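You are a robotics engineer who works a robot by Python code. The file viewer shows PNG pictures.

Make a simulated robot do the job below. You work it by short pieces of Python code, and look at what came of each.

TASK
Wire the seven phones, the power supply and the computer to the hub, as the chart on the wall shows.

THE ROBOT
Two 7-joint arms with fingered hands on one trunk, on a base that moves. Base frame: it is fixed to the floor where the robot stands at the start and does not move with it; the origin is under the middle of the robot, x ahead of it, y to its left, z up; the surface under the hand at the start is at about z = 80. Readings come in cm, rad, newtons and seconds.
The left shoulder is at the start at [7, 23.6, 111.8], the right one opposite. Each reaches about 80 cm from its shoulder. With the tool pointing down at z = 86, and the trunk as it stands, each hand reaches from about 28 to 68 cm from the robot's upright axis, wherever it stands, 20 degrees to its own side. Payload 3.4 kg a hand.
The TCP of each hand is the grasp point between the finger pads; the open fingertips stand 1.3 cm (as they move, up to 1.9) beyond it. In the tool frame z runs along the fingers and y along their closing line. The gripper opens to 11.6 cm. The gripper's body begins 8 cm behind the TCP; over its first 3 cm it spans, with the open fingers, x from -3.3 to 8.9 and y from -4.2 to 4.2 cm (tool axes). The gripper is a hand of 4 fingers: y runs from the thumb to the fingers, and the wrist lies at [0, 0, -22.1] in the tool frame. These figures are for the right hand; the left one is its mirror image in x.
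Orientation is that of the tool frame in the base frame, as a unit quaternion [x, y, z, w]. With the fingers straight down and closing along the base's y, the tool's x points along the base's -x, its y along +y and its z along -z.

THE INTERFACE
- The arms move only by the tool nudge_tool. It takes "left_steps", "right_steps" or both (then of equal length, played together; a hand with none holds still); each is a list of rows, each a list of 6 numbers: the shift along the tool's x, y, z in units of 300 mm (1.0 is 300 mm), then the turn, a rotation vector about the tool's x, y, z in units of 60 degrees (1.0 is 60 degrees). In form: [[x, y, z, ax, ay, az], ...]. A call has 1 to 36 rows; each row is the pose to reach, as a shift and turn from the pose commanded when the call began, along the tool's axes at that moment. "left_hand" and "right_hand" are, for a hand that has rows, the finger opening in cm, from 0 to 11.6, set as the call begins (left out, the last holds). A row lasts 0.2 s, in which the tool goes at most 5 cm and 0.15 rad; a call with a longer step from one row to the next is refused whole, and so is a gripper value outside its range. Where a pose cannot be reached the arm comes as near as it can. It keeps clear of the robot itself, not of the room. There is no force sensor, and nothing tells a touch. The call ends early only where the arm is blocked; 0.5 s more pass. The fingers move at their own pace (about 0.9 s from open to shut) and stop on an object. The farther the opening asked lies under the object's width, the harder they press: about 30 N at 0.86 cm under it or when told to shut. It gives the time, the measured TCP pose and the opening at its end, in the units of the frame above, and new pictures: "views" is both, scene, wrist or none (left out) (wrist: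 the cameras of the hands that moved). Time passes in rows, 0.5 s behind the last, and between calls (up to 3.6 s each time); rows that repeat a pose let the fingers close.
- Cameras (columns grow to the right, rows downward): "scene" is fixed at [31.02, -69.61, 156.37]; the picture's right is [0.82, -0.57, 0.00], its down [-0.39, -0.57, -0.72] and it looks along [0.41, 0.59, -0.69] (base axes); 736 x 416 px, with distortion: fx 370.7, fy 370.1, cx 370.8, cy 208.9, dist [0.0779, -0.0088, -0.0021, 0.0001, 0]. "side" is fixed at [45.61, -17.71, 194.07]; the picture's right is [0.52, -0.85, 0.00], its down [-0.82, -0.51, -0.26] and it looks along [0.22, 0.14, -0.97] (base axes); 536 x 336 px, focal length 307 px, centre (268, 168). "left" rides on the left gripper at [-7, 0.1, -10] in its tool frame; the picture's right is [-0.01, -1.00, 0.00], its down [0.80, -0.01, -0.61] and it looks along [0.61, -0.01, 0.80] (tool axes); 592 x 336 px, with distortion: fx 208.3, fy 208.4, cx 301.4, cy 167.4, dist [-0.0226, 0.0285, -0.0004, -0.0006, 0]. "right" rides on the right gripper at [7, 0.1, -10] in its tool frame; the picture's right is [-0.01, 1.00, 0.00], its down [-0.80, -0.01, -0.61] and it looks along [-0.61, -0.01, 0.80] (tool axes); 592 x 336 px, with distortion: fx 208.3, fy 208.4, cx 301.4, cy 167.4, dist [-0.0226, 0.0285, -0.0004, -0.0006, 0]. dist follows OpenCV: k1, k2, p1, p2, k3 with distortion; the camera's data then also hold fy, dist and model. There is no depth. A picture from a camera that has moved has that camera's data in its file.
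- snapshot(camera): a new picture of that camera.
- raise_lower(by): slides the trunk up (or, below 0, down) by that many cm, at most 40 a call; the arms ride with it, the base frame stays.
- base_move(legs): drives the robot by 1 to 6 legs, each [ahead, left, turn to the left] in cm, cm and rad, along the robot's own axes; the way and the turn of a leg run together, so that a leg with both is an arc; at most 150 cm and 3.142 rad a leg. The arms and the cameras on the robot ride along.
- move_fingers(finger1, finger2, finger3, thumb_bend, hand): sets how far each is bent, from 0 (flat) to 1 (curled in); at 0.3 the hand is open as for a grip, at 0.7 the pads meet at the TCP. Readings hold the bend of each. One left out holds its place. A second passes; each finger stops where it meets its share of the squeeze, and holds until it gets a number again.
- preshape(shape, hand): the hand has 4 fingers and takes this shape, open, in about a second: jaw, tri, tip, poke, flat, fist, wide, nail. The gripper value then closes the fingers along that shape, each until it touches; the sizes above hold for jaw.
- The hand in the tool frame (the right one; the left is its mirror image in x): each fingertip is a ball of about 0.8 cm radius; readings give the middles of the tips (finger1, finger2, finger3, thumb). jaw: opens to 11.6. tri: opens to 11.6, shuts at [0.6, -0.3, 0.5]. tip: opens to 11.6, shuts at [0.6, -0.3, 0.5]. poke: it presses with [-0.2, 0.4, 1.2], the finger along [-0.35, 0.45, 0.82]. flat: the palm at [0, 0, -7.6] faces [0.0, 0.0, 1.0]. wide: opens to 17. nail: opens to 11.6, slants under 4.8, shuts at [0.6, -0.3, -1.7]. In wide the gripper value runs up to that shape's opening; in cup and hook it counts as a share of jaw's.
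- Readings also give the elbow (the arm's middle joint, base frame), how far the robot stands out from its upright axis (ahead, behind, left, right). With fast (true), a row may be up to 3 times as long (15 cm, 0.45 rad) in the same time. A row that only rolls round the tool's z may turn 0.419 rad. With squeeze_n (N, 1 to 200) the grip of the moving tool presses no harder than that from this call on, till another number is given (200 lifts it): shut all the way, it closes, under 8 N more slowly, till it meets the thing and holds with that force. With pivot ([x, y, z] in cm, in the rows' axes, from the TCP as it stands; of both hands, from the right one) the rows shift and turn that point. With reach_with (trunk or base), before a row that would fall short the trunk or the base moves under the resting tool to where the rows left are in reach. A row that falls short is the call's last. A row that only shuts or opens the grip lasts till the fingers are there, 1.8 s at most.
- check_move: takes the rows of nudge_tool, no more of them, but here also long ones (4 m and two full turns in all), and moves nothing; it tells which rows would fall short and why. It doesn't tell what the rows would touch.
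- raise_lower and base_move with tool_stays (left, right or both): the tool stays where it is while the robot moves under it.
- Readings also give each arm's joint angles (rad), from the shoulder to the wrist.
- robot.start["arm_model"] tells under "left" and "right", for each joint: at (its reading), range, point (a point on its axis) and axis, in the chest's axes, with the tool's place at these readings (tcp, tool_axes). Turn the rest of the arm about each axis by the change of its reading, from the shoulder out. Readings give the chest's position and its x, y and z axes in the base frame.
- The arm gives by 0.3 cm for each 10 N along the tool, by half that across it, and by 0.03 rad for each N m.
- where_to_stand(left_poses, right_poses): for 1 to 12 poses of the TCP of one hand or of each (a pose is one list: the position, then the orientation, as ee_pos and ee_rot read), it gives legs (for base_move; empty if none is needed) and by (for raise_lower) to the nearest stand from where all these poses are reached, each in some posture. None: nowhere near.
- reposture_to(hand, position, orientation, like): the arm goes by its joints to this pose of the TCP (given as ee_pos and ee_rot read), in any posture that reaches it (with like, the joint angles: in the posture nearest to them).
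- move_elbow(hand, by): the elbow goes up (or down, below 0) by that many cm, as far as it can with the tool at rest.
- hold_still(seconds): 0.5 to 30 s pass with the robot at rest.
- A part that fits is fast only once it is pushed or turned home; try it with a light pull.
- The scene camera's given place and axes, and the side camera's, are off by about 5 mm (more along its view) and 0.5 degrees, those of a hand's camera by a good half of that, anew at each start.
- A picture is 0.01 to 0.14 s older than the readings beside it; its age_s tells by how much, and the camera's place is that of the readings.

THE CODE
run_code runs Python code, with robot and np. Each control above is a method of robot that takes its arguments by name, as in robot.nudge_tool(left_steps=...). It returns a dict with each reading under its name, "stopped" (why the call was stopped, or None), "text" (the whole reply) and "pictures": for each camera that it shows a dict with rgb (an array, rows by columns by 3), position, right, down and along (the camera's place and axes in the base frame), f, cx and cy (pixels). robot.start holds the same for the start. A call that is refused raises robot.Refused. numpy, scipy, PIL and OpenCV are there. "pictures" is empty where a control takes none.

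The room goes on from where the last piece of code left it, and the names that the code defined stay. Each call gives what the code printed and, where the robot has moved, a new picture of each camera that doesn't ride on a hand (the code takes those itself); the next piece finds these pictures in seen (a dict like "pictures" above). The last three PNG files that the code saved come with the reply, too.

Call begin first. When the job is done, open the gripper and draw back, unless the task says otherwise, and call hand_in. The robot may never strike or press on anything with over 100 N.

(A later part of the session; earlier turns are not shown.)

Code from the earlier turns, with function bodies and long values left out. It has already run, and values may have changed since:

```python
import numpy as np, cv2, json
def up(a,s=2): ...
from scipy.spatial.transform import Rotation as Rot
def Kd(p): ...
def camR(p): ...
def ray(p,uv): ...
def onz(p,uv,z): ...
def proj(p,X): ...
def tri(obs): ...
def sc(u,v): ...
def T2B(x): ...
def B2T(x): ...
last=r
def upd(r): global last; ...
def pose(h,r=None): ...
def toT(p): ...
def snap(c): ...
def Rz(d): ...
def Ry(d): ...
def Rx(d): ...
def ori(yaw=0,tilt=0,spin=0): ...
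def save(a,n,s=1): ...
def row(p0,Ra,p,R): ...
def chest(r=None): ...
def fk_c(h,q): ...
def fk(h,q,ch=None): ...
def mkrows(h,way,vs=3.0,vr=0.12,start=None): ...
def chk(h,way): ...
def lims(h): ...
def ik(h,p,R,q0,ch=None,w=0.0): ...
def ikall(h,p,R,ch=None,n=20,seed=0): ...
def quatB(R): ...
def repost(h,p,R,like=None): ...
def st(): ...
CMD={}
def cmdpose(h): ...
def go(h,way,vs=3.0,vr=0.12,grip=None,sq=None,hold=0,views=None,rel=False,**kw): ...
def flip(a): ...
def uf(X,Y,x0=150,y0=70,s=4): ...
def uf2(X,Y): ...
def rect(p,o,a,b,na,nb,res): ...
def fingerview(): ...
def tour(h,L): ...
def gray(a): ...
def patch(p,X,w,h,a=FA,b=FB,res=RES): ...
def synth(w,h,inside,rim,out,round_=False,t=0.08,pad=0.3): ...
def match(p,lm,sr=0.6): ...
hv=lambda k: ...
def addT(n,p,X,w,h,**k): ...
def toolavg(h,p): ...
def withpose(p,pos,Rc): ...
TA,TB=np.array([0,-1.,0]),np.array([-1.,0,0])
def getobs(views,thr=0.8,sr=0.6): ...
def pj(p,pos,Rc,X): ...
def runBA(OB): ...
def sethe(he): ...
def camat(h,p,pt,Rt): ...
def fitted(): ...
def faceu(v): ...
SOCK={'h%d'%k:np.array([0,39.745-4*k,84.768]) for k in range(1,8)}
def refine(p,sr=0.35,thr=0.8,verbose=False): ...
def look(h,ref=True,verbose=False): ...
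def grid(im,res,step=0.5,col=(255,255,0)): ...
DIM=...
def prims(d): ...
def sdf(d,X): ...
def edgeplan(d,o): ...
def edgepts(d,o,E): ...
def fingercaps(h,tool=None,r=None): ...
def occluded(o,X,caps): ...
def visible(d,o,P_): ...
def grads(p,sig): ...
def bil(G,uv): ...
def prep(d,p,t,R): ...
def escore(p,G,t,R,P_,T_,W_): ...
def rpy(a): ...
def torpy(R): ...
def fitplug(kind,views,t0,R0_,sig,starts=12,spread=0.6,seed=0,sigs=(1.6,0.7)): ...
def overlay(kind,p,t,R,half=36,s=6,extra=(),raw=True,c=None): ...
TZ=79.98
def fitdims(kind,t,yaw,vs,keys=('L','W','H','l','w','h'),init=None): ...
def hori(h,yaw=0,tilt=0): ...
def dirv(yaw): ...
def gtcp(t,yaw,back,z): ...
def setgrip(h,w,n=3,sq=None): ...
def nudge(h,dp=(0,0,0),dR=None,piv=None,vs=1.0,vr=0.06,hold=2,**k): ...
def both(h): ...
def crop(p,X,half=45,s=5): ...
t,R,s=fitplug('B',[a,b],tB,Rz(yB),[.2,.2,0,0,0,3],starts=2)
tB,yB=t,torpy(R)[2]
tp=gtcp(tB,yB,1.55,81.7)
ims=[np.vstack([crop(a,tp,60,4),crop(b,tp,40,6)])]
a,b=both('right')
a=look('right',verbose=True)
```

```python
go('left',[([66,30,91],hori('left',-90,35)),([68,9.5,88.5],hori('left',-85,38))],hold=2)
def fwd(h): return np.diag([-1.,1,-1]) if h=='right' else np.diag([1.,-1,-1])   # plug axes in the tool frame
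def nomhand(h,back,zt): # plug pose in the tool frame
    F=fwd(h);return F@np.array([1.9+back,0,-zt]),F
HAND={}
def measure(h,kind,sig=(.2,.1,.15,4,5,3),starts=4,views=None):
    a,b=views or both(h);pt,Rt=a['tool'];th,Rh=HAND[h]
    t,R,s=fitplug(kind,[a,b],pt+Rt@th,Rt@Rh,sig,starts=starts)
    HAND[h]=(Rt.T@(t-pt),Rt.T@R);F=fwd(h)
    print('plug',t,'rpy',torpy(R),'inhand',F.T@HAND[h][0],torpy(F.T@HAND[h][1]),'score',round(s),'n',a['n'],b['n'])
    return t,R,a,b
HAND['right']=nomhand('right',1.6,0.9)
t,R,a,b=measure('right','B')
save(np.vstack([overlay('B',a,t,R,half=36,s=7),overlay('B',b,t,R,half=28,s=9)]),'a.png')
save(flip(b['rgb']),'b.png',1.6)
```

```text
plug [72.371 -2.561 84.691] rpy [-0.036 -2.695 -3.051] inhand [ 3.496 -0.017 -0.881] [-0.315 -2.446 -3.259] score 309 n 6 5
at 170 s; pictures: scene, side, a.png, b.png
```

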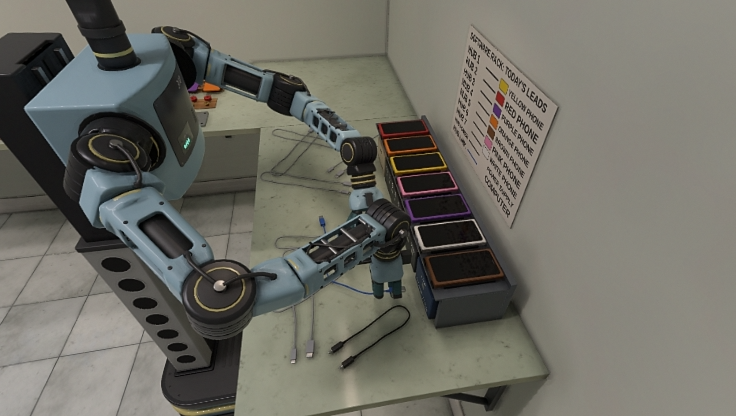

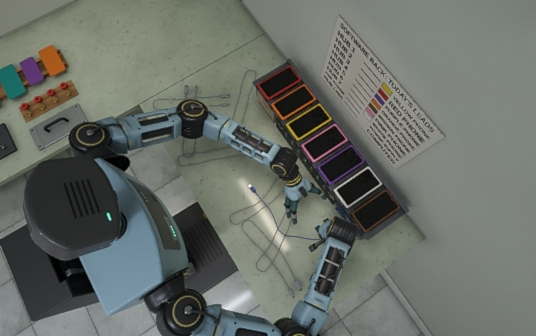

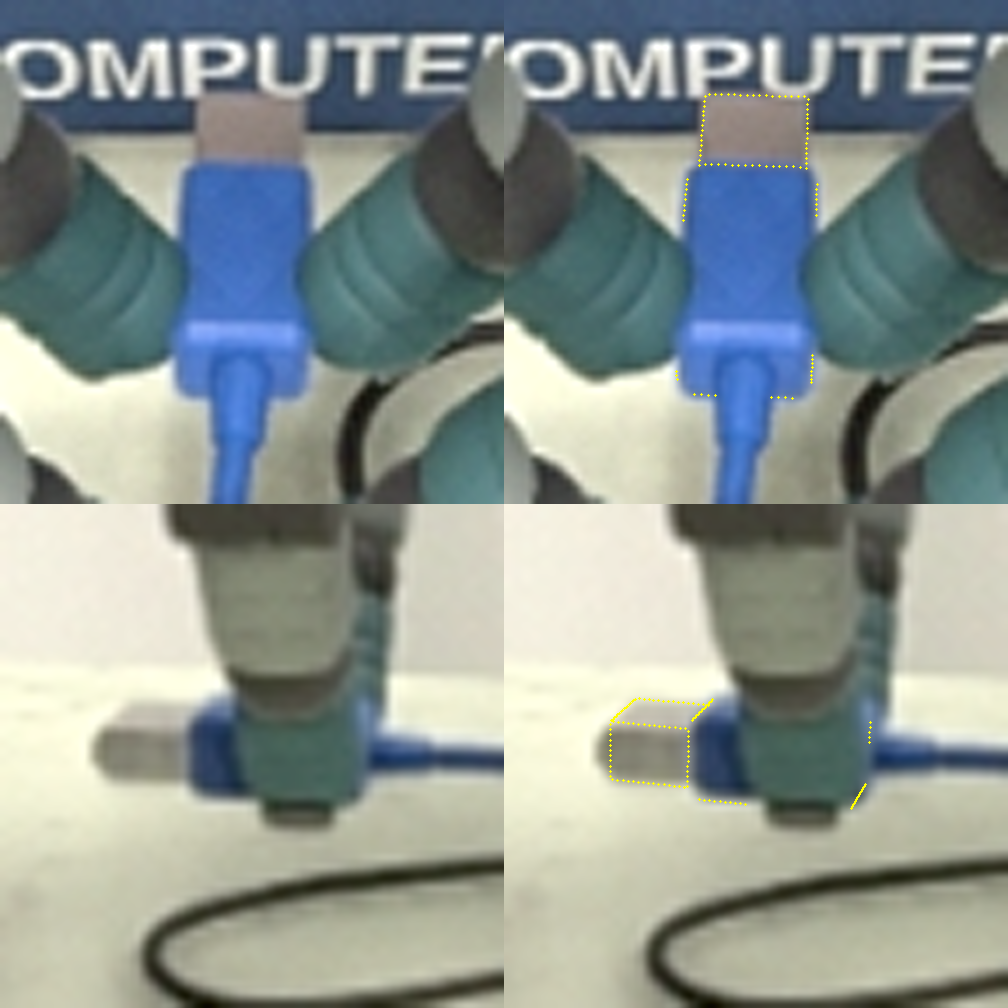

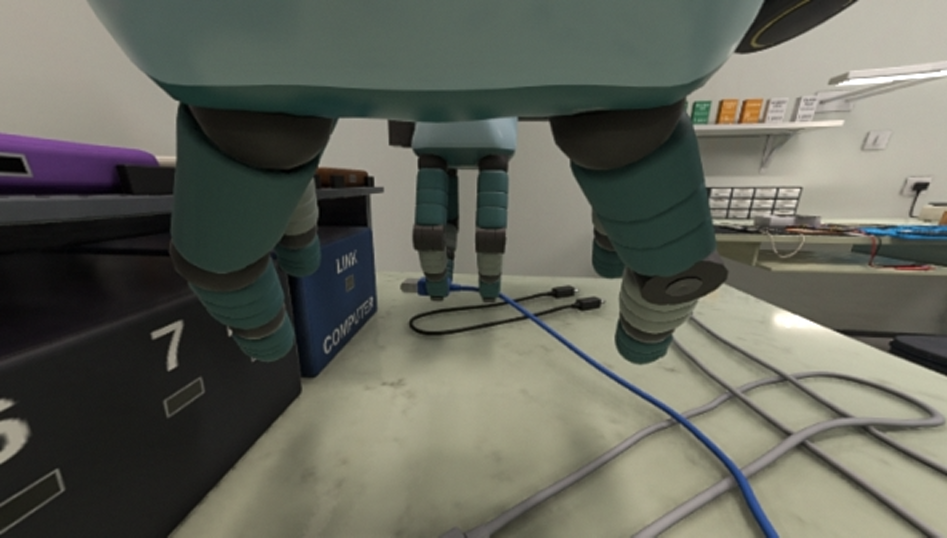

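```python
RF=Rz(0.22)
NOSE={'B':1.28,'A':0.95,'C':0.75,'P':1.0}
def err(kind,sock,t,R):
    tip=t+R@np.array([DIM[kind]['l'],0,0]);e=tip-SOCK[sock];return np.array([t[0]+NOSE[kind]-SOCK[sock][0],e[1],e[2]])
def align(h,kind,sock,t,R,gap=0.3,rot=(1,0.5,1),**k):
    tip=t+R@np.array([DIM[kind]['l'],0,0]);e=err(kind,sock,t,R)
    a=(torpy(RF)-torpy(R))*np.array(rot)
    return nudge(h,[-gap-e[0],-e[1],-e[2]],rpy(a),tip,**k)
align('right','B','comp',t,R,gap=1.2,rot=(1,0.3,1))
t,R,a,b=measure('right','B',sig=(.1,.08,.08,3,3,2),starts=2);print(err('B','comp',t,R))
align('right','B','comp',t,R,gap=0.3,rot=(0.5,0.3,0.7))
t,R,a,b=measure('right','B',sig=(.1,.08,.08,3,3,2),starts=2);print(err('B','comp',t,R))
def show(kind,sock,t,R,a,b,n='a.png'):
    S_=SOCK[sock]
    save(np.vstack([overlay(kind,a,t,R,half=30,s=7,extra=[S_],c=t+R@[0.2,0,0]),overlay(kind,b,t,R,half=21,s=10,extra=[S_],c=t+R@[0.2,0,0])]),n)
show('B','comp',t,R,a,b)
```

```text
plug [75.322 -2.454 84.761] rpy [-0.244 -2.088  0.3  ] inhand [ 3.461 -0.009 -0.831] [-0.524 -2.643 -2.694] score 279 n 9 5
[-1.262  0.011  0.036]
plug [76.331 -2.504 84.735] rpy [-1.712 -0.986 -0.002] inhand [ 3.456 -0.01  -0.826] [-2.116 -2.185 -2.98 ] score 228 n 7 5
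[-0.254 -0.046 -0.011]
at 183 s; pictures: scene, side, a.png
```

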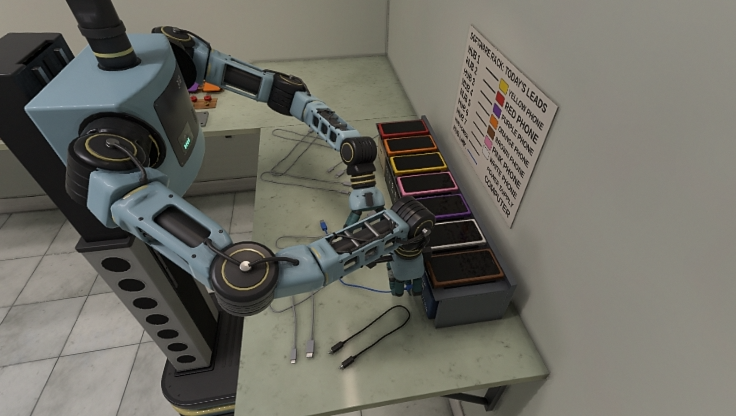

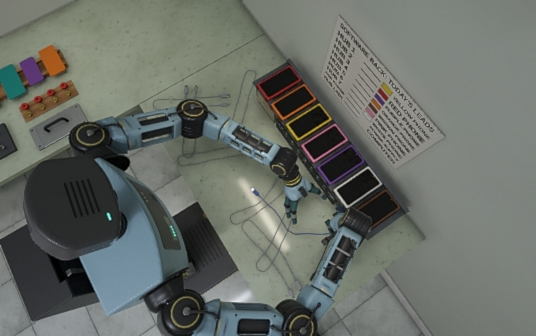

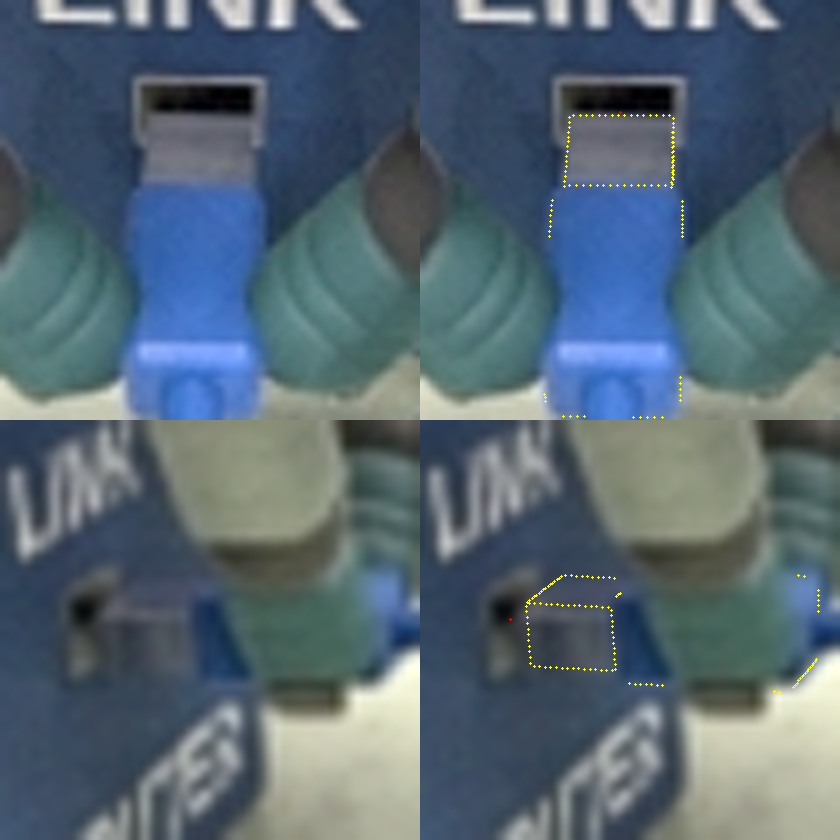

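```python
def brief(h,kind,sock,p0):
    a=look(h);pt,Rt=a['tool'];t=pt+Rt@HAND[h][0]
    print('cmd %.2f moved'%(cmdpose(h)[0][0]-p0[0][0]),pt-p0[1],'gap if no slip %.2f'%(SOCK[sock][0]-t[0]),'n',a['n']);return a,t
nudge('right',[0,0.04,0.01])
p0=(cmdpose('right')[0],look('right')['tool'][0]);ims=[]
for d in [0.5,0.4,0.35,0.25]:
    nudge('right',[d,0,0],vs=0.15)
    a,tt=brief('right','B','comp',p0);b=look('left')
    ims.append(np.vstack([crop(a,tt+[-.5,0,0],30,6),crop(b,tt+[-.5,0,0],20,9)]))
save(np.hstack(ims),'a.png')
```

```text
cmd 0.50 moved [ 0.491 -0.064 -0.027] gap if no slip 1.11 n 6
cmd 0.90 moved [ 0.854 -0.121  0.032] gap if no slip 0.75 n 5
cmd 1.25 moved [ 1.088 -0.11   0.07 ] gap if no slip 0.52 n 6
cmd 1.50 moved [ 1.258 -0.077  0.071] gap if no slip 0.35 n 4
at 193 s; pictures: scene, side, a.png
```

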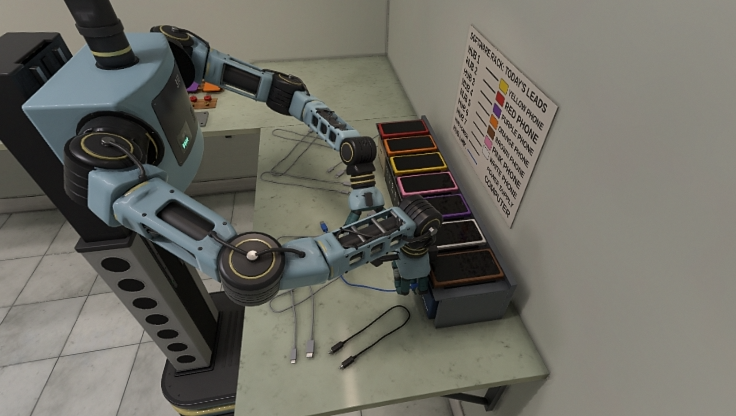

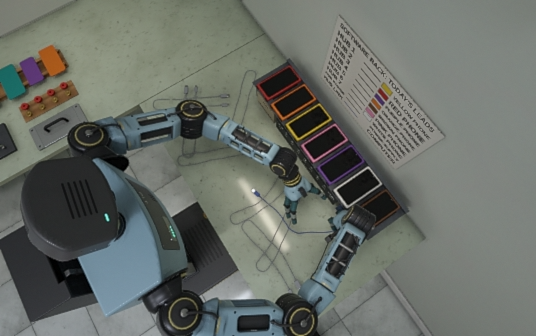

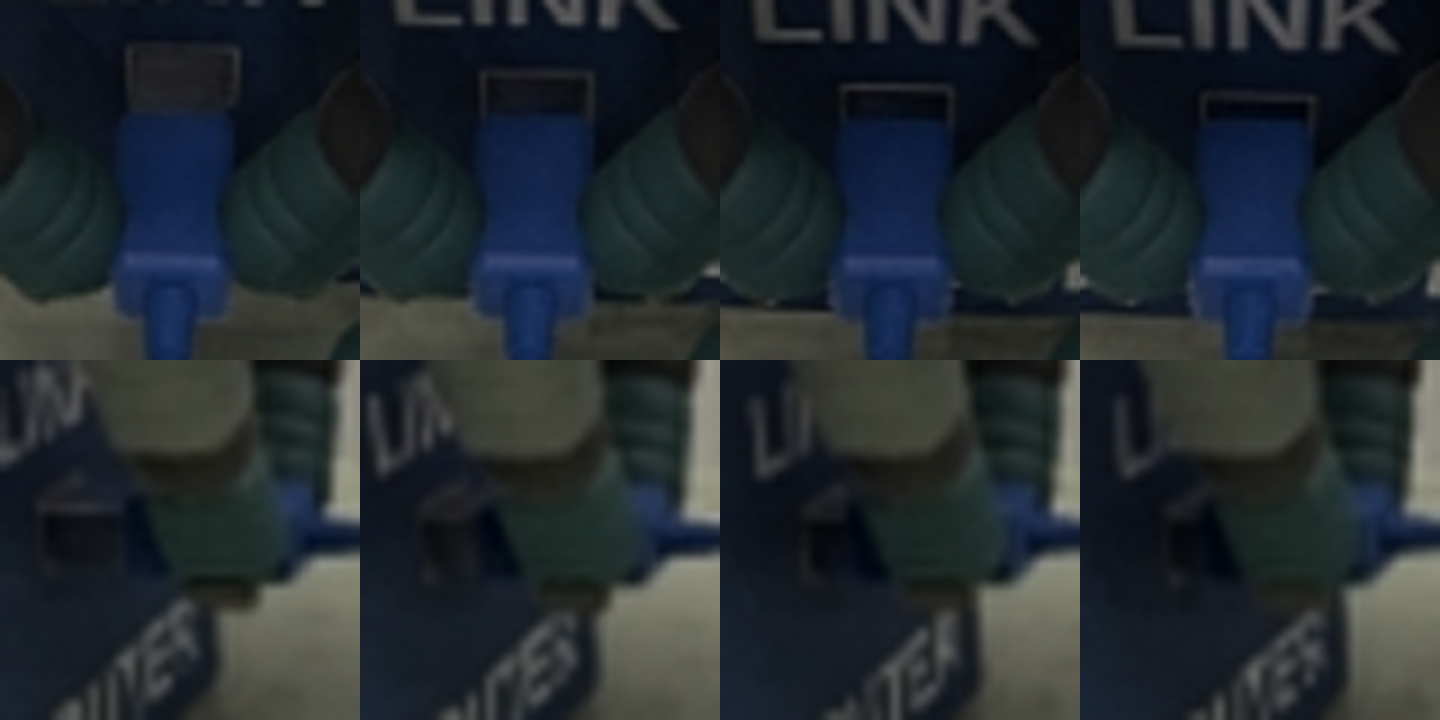

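```python
def bright(a): return (255*(np.clip(a.astype(np.float32)/max(90,np.percentile(a,93)),0,1))**0.7).astype(np.uint8)
ims=[]
for d in [0.25,0.25,0.25,0.25]:
    nudge('right',[d,0,0],vs=0.15)
    a,tt=brief('right','B','comp',p0);b=look('left');print(torpy(a['tool'][1]@hori('right').T),last['right_fingertips'][1:3])
    ims.append(np.vstack([bright(crop(a,SOCK['comp']+[-1.2,0,0],30,6)),bright(crop(b,SOCK['comp']+[-1.2,0,0],20,9))]))
save(np.hstack(ims),'a.png')
```

```text
cmd 1.75 moved [ 1.557 -0.09   0.042] gap if no slip 0.05 n 5
[0.611 1.524 2.985] [[-1.97, 1.25, 0.56], [-1.92, -1.2, 0.49]]
cmd 2.00 moved [ 1.694 -0.092  0.07 ] gap if no slip -0.09 n 4
[0.483 1.376 2.802] [[-1.97, 1.25, 0.56], [-1.92, -1.2, 0.49]]
cmd 2.25 moved [ 1.747 -0.079  0.044] gap if no slip -0.14 n 3
[0.458 1.254 2.658] [[-1.97, 1.25, 0.56], [-1.92, -1.2, 0.49]]
cmd 2.50 moved [ 1.786 -0.088  0.06 ] gap if no slip -0.18 n 5
[0.467 1.168 2.594] [[-1.97, 1.25, 0.56], [-1.92, -1.2, 0.49]]
at 197 s; pictures: scene, side, a.png
```

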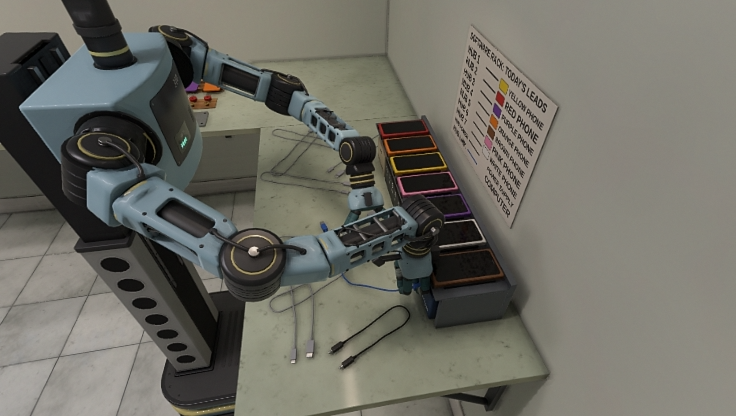

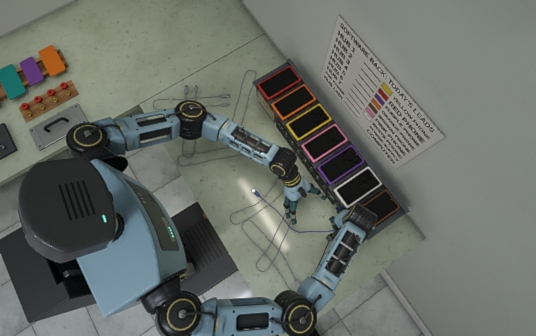

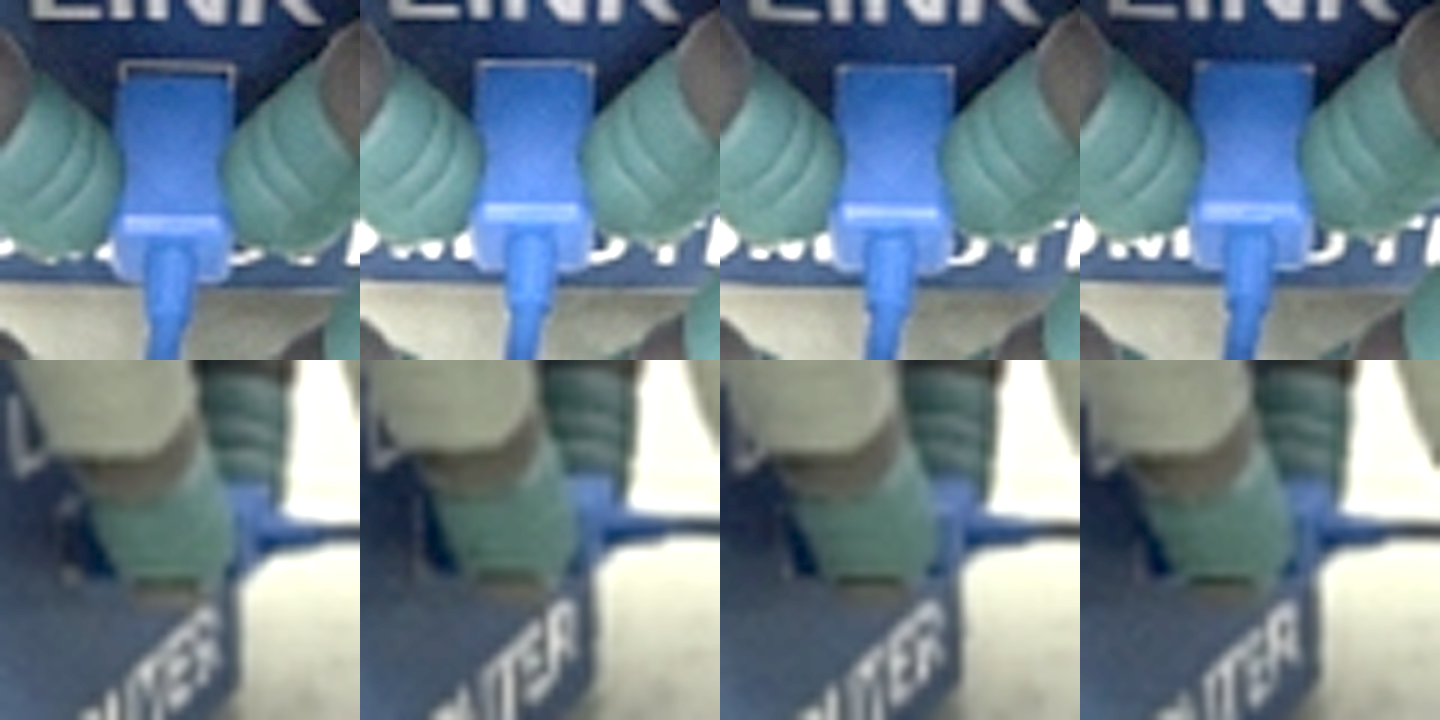

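```python
ims=[]
for d in [-0.75,-0.25,-0.25,0.5]:
    nudge('right',[d,0,0],vs=0.2)
    a,tt=brief('right','B','comp',p0);b=look('left')
    ims.append(np.vstack([bright(crop(a,SOCK['comp']+[-1.2,0,0],30,6)),bright(crop(b,SOCK['comp']+[-1.2,0,0],20,9))]))
save(np.hstack(ims),'a.png')
```

```text
cmd 1.75 moved [ 1.693 -0.097  0.02 ] gap if no slip -0.09 n 5
cmd 1.50 moved [ 1.63  -0.067  0.023] gap if no slip -0.03 n 4
cmd 1.25 moved [ 1.548 -0.062  0.057] gap if no slip 0.05 n 3
cmd 1.75 moved [ 1.635 -0.074  0.023] gap if no slip -0.03 n 5
at 201 s; pictures: scene, side, a.png
```

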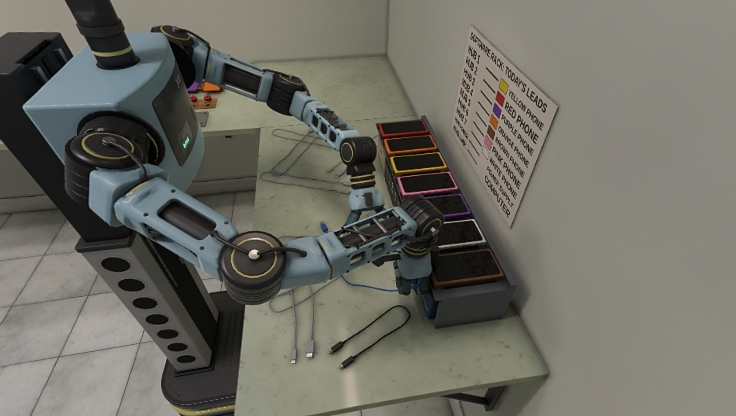

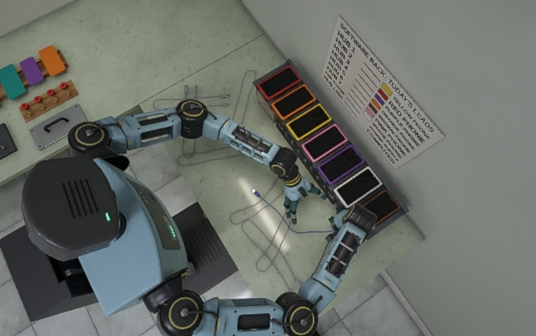

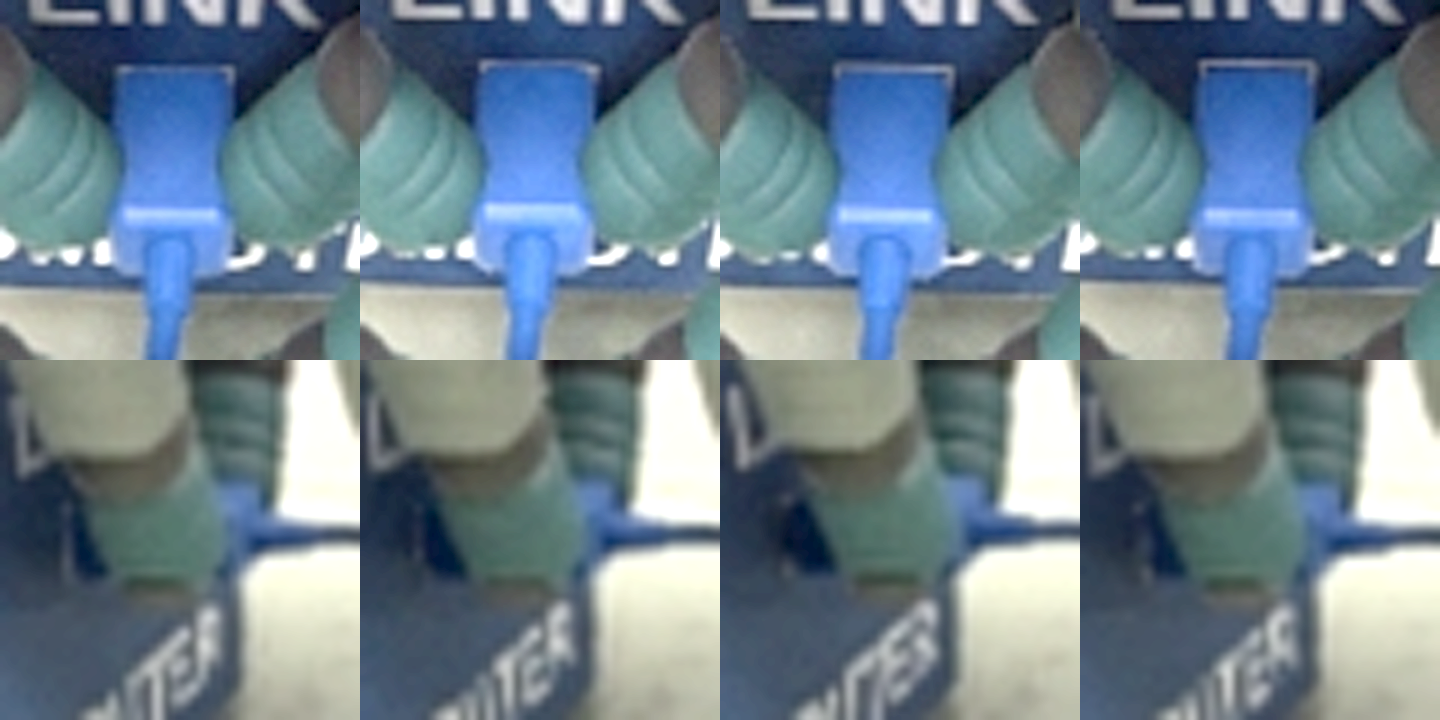

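```python
nudge('right',[0.85,0,0],vs=0.2);a,tt=brief('right','B','comp',p0)
nudge('right',[-0.7,0,0],vs=0.25);a,tt=brief('right','B','comp',p0)
setgrip('right',2.6,5)
nudge('right',[-2.5,0,2.0],vs=1.0)
setgrip('right',6,3)
def seat(kind,sock,views,starts=3,g0=0.1):
    t,R,s=fitplug(kind,views,SOCK[sock]-[g0,0,0],RF,[.25,.04,.05,1,2,2],starts=starts)
    print(sock,'gap %.2f'%(SOCK[sock][0]-t[0]),(t-SOCK[sock])[1:],torpy(R),round(s));return t,R
a,b=both('right');a['face']=b['face']=SOCK['comp'][0]
t,R=seat('B','comp',[a,b])
save(np.vstack([overlay('B',a,t,R,half=30,s=7),overlay('B',b,t,R,half=21,s=10)]),'a.png')
```

```text
!! off by 1.05 0.012
2.72, 108.5]
right_ee_pos: [66.39, -34.05, 85.68]
right_ee_rot: [0.195, 0.981, 0.005, -0.009]
right_gripper_width: 0.03
right_shape: jaw
right_bend: [0.69, 0.66, 0.67, 0.7]
right_fingertips: [[1.93, 0.84, 0.59], [-1.97, 1.25, 0.56], [-1.92, -1.2, 0.49], [1.89, -0.45, 0.49]]
right_joint angles: [1.121, 0.667, -1.183, 1.117, 1.227, -1.52, -1.23]
right_elbow: [37.2, -30.33, 110.48]
right joints allow a turn about the tool's z of: [4.363, -1.745]
trunk travel left (down, up): [-70.5, 23.5]
robot x, y, heading: [27.81, 16.68, -0.447]
stands out: [61.7, 26.3, 29.3, 45.6]
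chest position: [27.77, 16.64, 119.86]
chest axes: [[0.9028, -0.4301, 0.0017], [0.4301, 0.9028, 0.0007], [-0.0019, 0.0001, 1.0]]
cmd 1.57 moved [ 1.789 -0.097  0.032] gap if no slip -0.19 n 5
cmd 0.87 moved [ 1.713 -0.093  0.039] gap if no slip -0.11 n 5
comp gap 0.02 [0.013 0.039] [-0.131 -0.695  0.243] 158
at 208 s; pictures: scene, side, a.png
```

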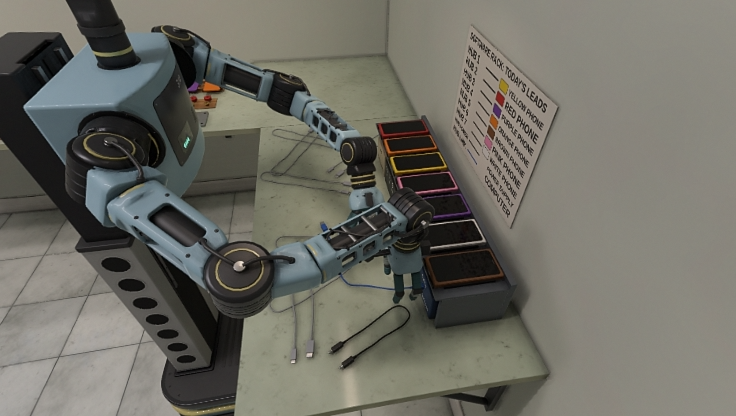

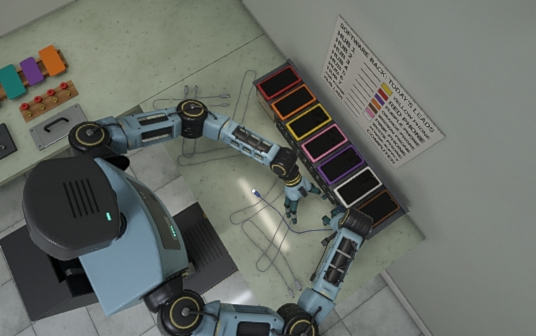

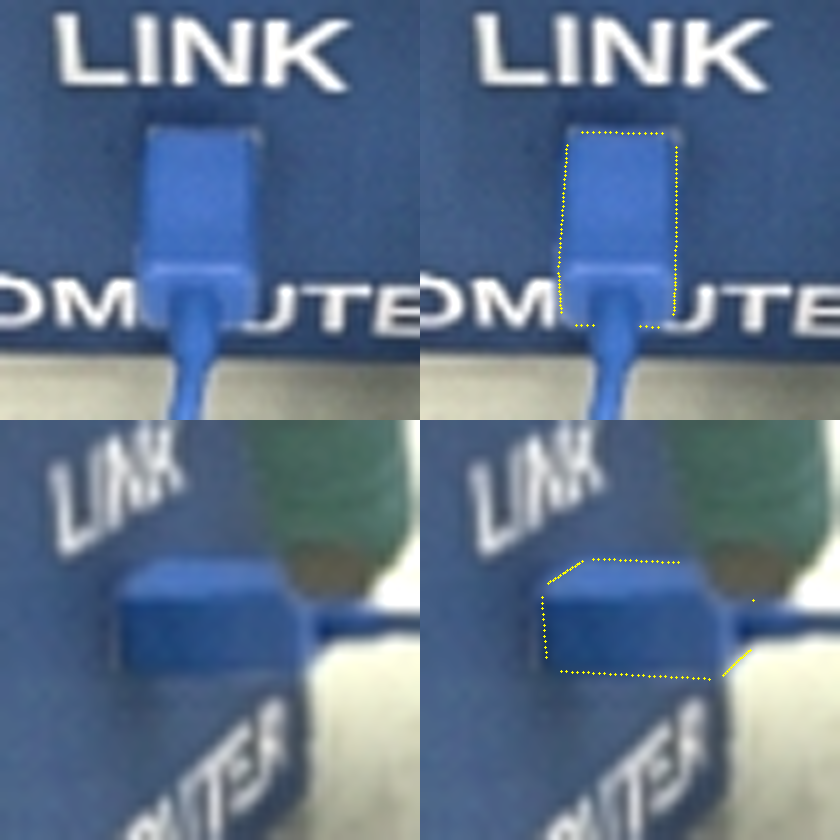

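```python
def go(h,way,vs=3.0,vr=0.12,grip=None,sq=None,hold=0,views=None,rel=False,tol=1.0,**kw):
    if isinstance(way,tuple): way=[way]
    s=cmdpose(h) if rel else pose(h)
    rows=mkrows(h,way,vs,vr,s); rows+= [rows[-1]]*hold
    while rows:
        part,rows=rows[:36],rows[36:]
        a={h+'_steps':[row(s[0],s[1],p,R) for p,R in part]}
        if grip is not None: a[h+'_hand']=float(grip)
        if sq is not None: a['squeeze_n']=float(sq)
        r=upd(robot.nudge_tool(**a,**kw)); s=part[-1]; CMD[h]=s
        pm,Rm=pose(h);e=np.linalg.norm(pm-s[0]);er=np.linalg.norm(Rot.from_matrix(Rm.T@s[1]).as_rotvec())
        if r.get('stopped') or e>tol or er>0.06:
            CMD.pop(h,None)
            raise RuntimeError('%s off by %.2f cm %.3f rad; %s'%(h,e,er,[l for l in r['text'].split('\n') if 'short' in l or 'block' in l or h+'_joint' in l]))
    return True
def topmap(p,u0=36,u1=80,v0=-22,v1=82,res=0.075,z=80.3,step=5):
    im=rect(p,[u1,v1,z],TA,TB,int((v1-v0)/res),int((u1-u0)/res),res).copy()
    for u in np.arange(np.ceil(u0/step)*step,u1+.01,step):
        y=int((u1-u)/res);cv2.putText(im,'%g'%u,(2,y+4),0,0.45,(255,255,0),1)
        for v in np.arange(np.ceil(v0/step)*step,v1+.01,step): cv2.circle(im,(int((v1-v)/res),y),1,(255,0,0),-1)
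    for v in np.arange(np.ceil(v0/step)*step,v1+.01,step): cv2.putText(im,'%g'%v,(int((v1-v)/res)-8,im.shape[0]-4),0,0.45,(255,255,0),1)
    return im
go('left',[([66,25,94],hori('left',-80,30)),([60,52,98],hori('left',-60,15))])
go('right',[([68,-2.5,92],hori('right',0)),([60,18,91],hori('right',50))])
a=look('right')
save(topmap(a,44,78,0,45,0.05),'a.png')
```

```text
at 216 s; pictures: scene, side, a.png
```

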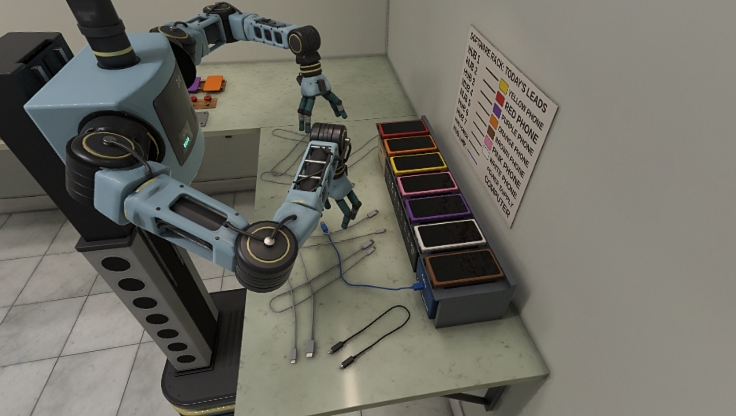

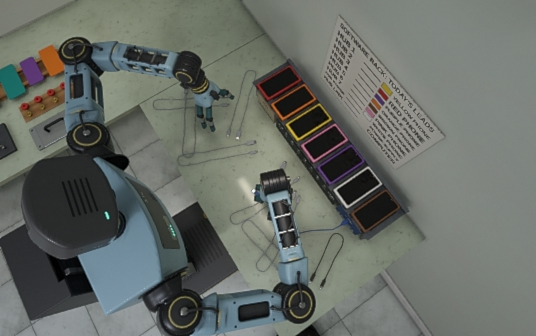

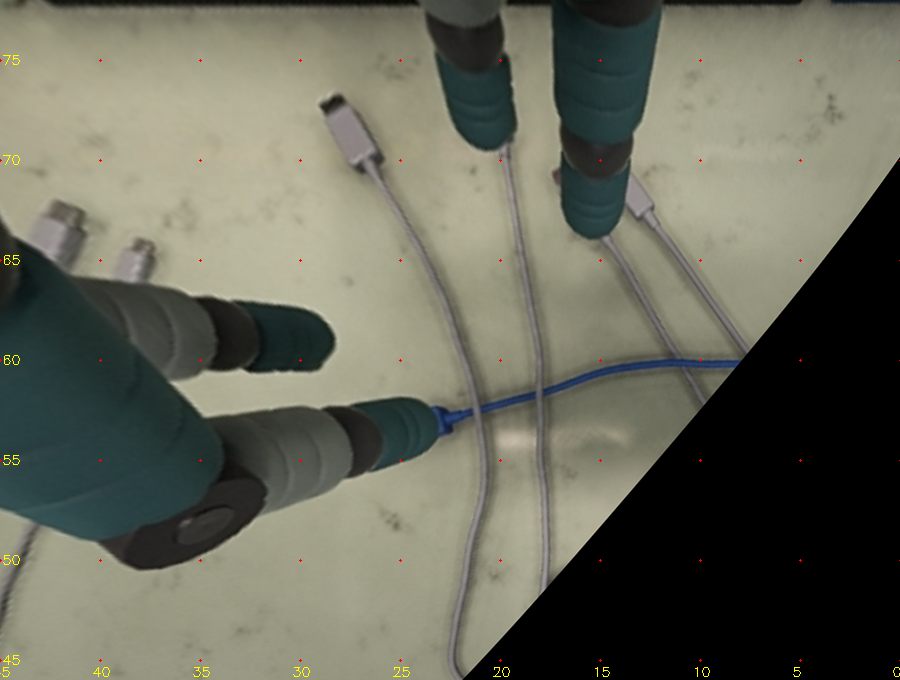

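```python
go('right',([52,6,89],hori('right',0,-12)),grip=11.6)
a=look('right')
go('left',([52,60,89],hori('left',0,-12)),grip=11.6)
b=look('left')
save(flip(a['rgb'])[70:],'a.png',2.6);save(flip(b['rgb'])[70:],'b.png',2.6)
```

```text
at 221 s; pictures: scene, side, a.png, b.png
```

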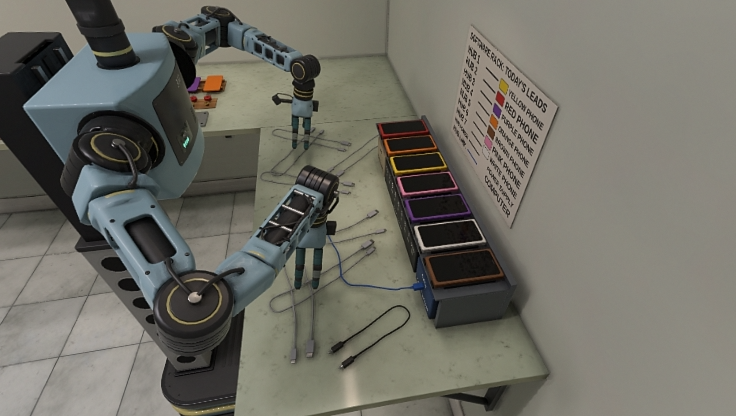

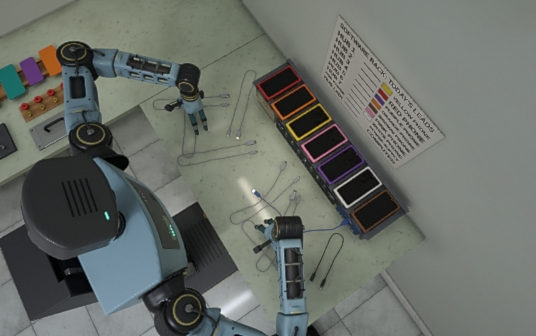

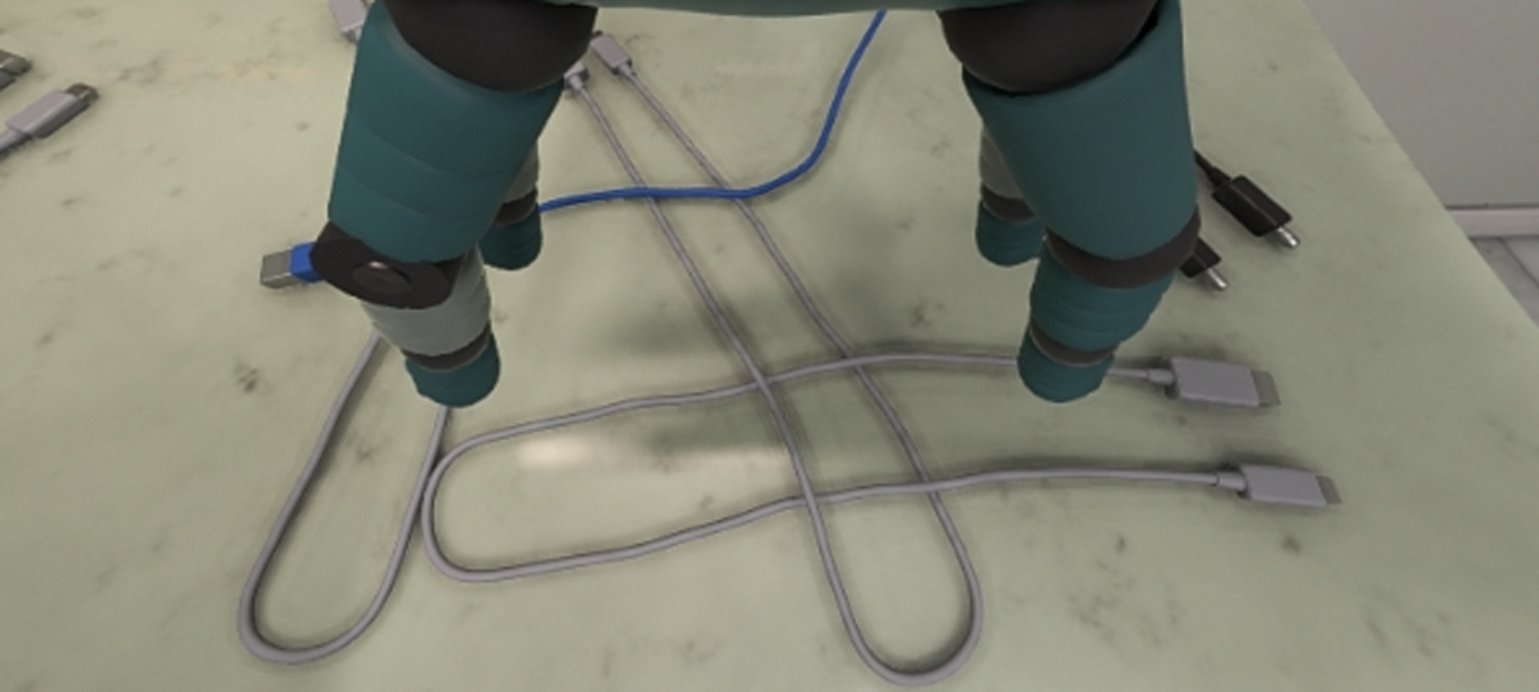

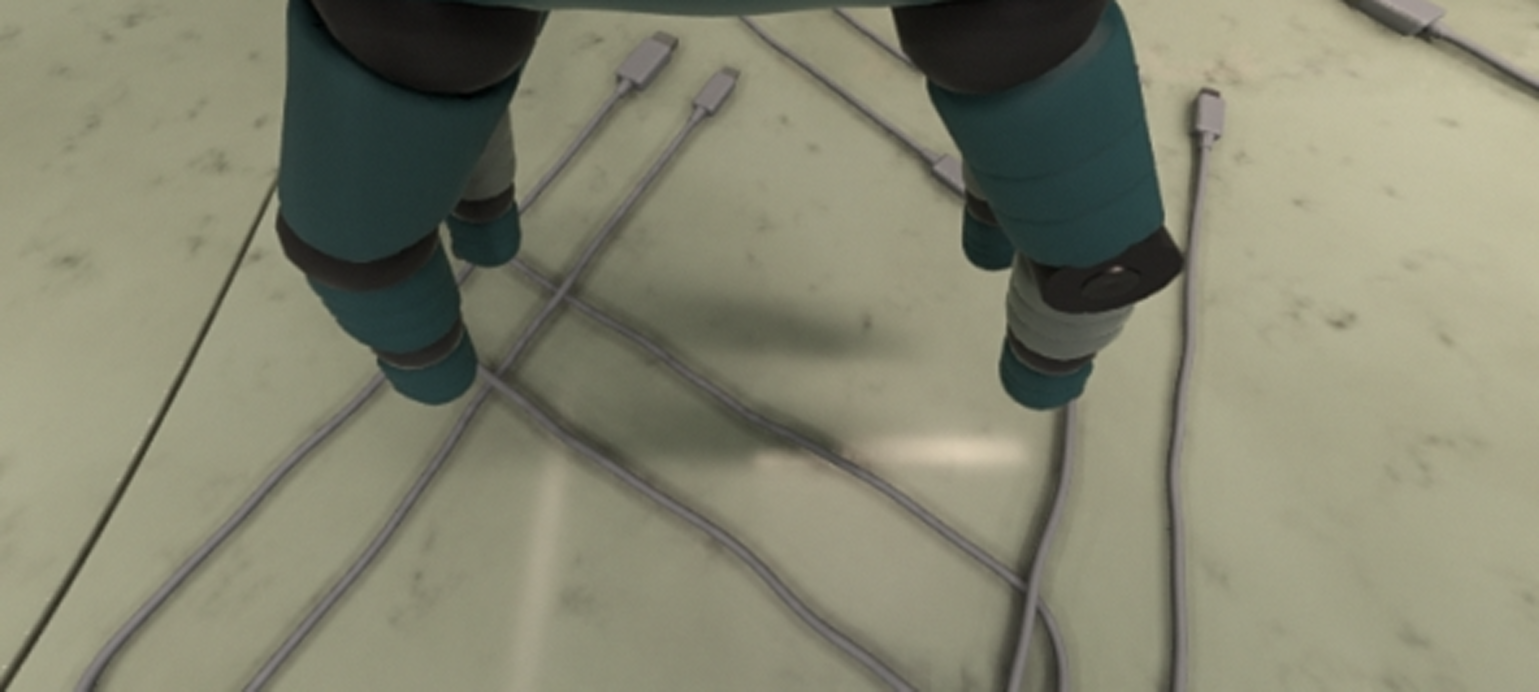

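```python
def shape(h,s):
    if last[h+'_shape']!=s: upd(robot.preshape(shape=s,hand=h))
PK={}
def hover(h,kind,u,v,yaw,back,shp='jaw',sig=(.6,.6,0,0,0,7),starts=8,via=None,w=None,dz=3.0,show_=True):
    t=np.array([u,v,TZ+DIM[kind]['H']/2]);z=(81.4 if shp=='jaw' else 79.15)+dz
    shape(h,shp);tp=gtcp(t,yaw,back,z)
    go(h,(via or [])+[(tp+[0,0,3],hori(h,yaw)),(tp,hori(h,yaw))],grip=w or 4.5,hold=3)
    a=look(h);a['caps']=fingercaps(h,a['tool'])
    t,R,s=fitplug(kind,[a],t,Rz(yaw),sig,starts=starts);yaw=torpy(R)[2]
    print('found',t,round(yaw,1),'score',round(s),'n',a['n'])
    PK[h]=dict(kind=kind,t=t,yaw=yaw,back=back,shp=shp,a=a)
    if show_:
        im=overlay(kind,a,t,R,half=80,s=4,raw=False,c=t+R@[-2.2,0,0],extra=[t+R@[-back-dx,sg*(DIM[kind]['W']/2+1.2),0.3] for dx in(0,3.8) for sg in(-1,1)])
        save(im,'a.png')
    return t,yaw
def sep(h):
    f=np.array(last[h+'_fingertips']);return round(f[1,1]-f[2,1],2),round(f[0,1]-f[3,1],2)
def grab(h,sq=10,w=None,zt=None,lift=2.5,side=0.0):
    k=PK[h];a=k['a'];kind=k['kind'];zt=zt or (81.38 if k['shp']=='jaw' else 79.1)
    tp=gtcp(k['t'],k['yaw'],k['back'],zt+0.8)+dirv(k['yaw']+90)*side
    nudge(h,tp-a['tool'][0],hori(h,k['yaw'])@a['tool'][1].T,grip=w or DIM[kind]['W']+1.0)
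    a=look(h);a['caps']=fingercaps(h,a['tool'])
    t,R,s=fitplug(kind,[a],k['t'],Rz(k['yaw']),(.1,.1,0,0,0,2),starts=1);yaw=torpy(R)[2]
    tp=gtcp(t,yaw,k['back'],zt)+dirv(yaw+90)*side
    nudge(h,tp-a['tool'][0],hori(h,yaw)@a['tool'][1].T,vs=0.4)
    a0=look(h);print('down',a0['tool'][0]-tp)
    setgrip(h,0.0,7,sq=sq);s0=sep(h)
    a1=look(h)
    nudge(h,[0,0,lift],vs=0.6)
    a2=look(h);print('sep',s0,sep(h))
    pt,Rt=a0['tool'];HAND[h]=(Rt.T@(t-pt),Rt.T@R);F=fwd(h);HAND[h]=(F@((F.T@HAND[h][0])*[1,0,1]),HAND[h][1])
    save(np.hstack([bright(crop(q,q['tool'][0]+q['tool'][1]@F@[1.6,0,-0.5 if k['shp']=='jaw' else 1.7],55,4)) for q in(a0,a1,a2)]),'a.png')
go('left',([58,62,100],hori('left',-40,10)))
hover('right','A',72.4,28.05,24,1.9,via=[([58,15,92],hori('right',20))])
```

```text
found [72.141 27.898 80.38 ] 30.6 score 198 n 12
at 226 s; pictures: scene, side, a.png
```

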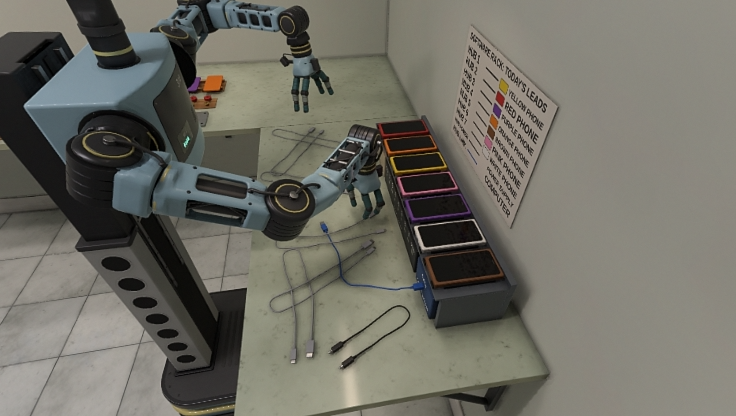

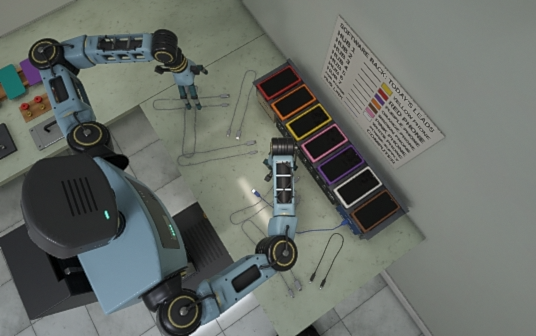

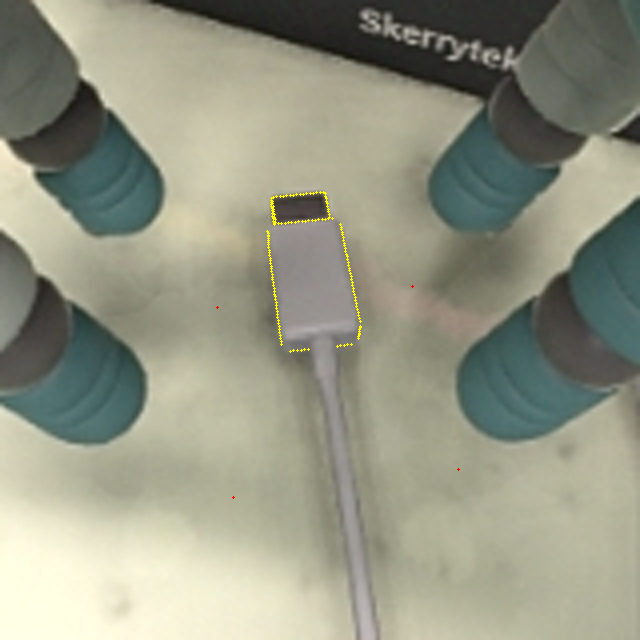

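```python
grab('right',sq=10)
```

```text
down [-0.004 -0.013  0.067]
sep (np.float64(2.75), np.float64(1.17)) (np.float64(2.54), np.float64(1.17))
at 232 s; pictures: scene, side, a.png
```

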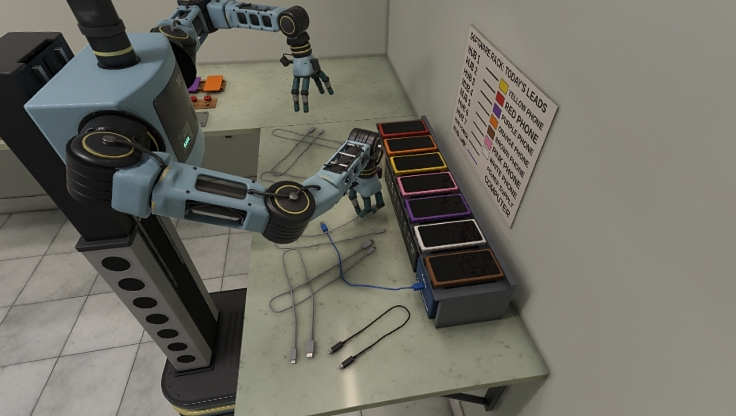

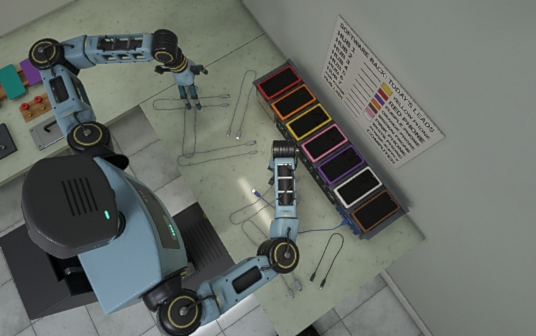

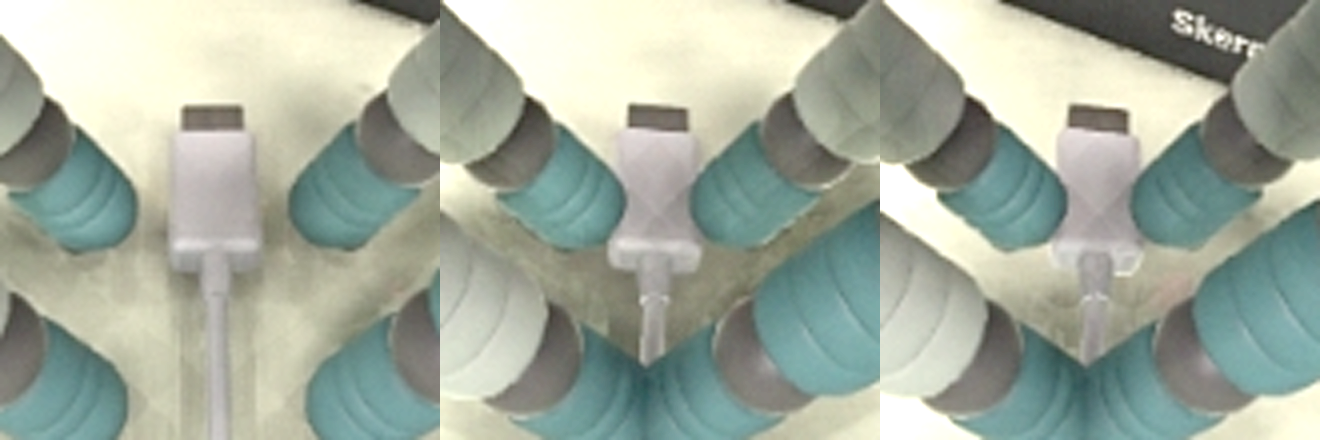

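```python
def place(h,u,v,yaw,via=(),z=None,w=None):
    k=PK[h];z=z or (81.5 if k['shp']=='jaw' else 79.25);tp=gtcp([u,v,0],yaw,k['back'],z)
    go(h,list(via)+[(tp+[0,0,3],hori(h,yaw))],vs=1.8,vr=0.1,hold=1);print('sep',sep(h))
    go(h,(tp,hori(h,yaw)),vs=0.8,hold=2)
    setgrip(h,DIM[k['kind']]['W']+1.2,5)
    nudge(h,[0,0,5],vs=1.5,hold=0)
place('right',56.5,41,48,via=[([63,27,94],hori('right',30)),([56,41,91],hori('right',48))])
hover('right','C',73.0,20.2,8,1.55,shp='nail',via=[([60,26,90],hori('right',20))],w=4.0)
```

```text
sep (np.float64(1.1), np.float64(1.08))
found [72.899 20.158 80.295] 8.0 score 143 n 11
at 245 s; pictures: scene, side, a.png
```

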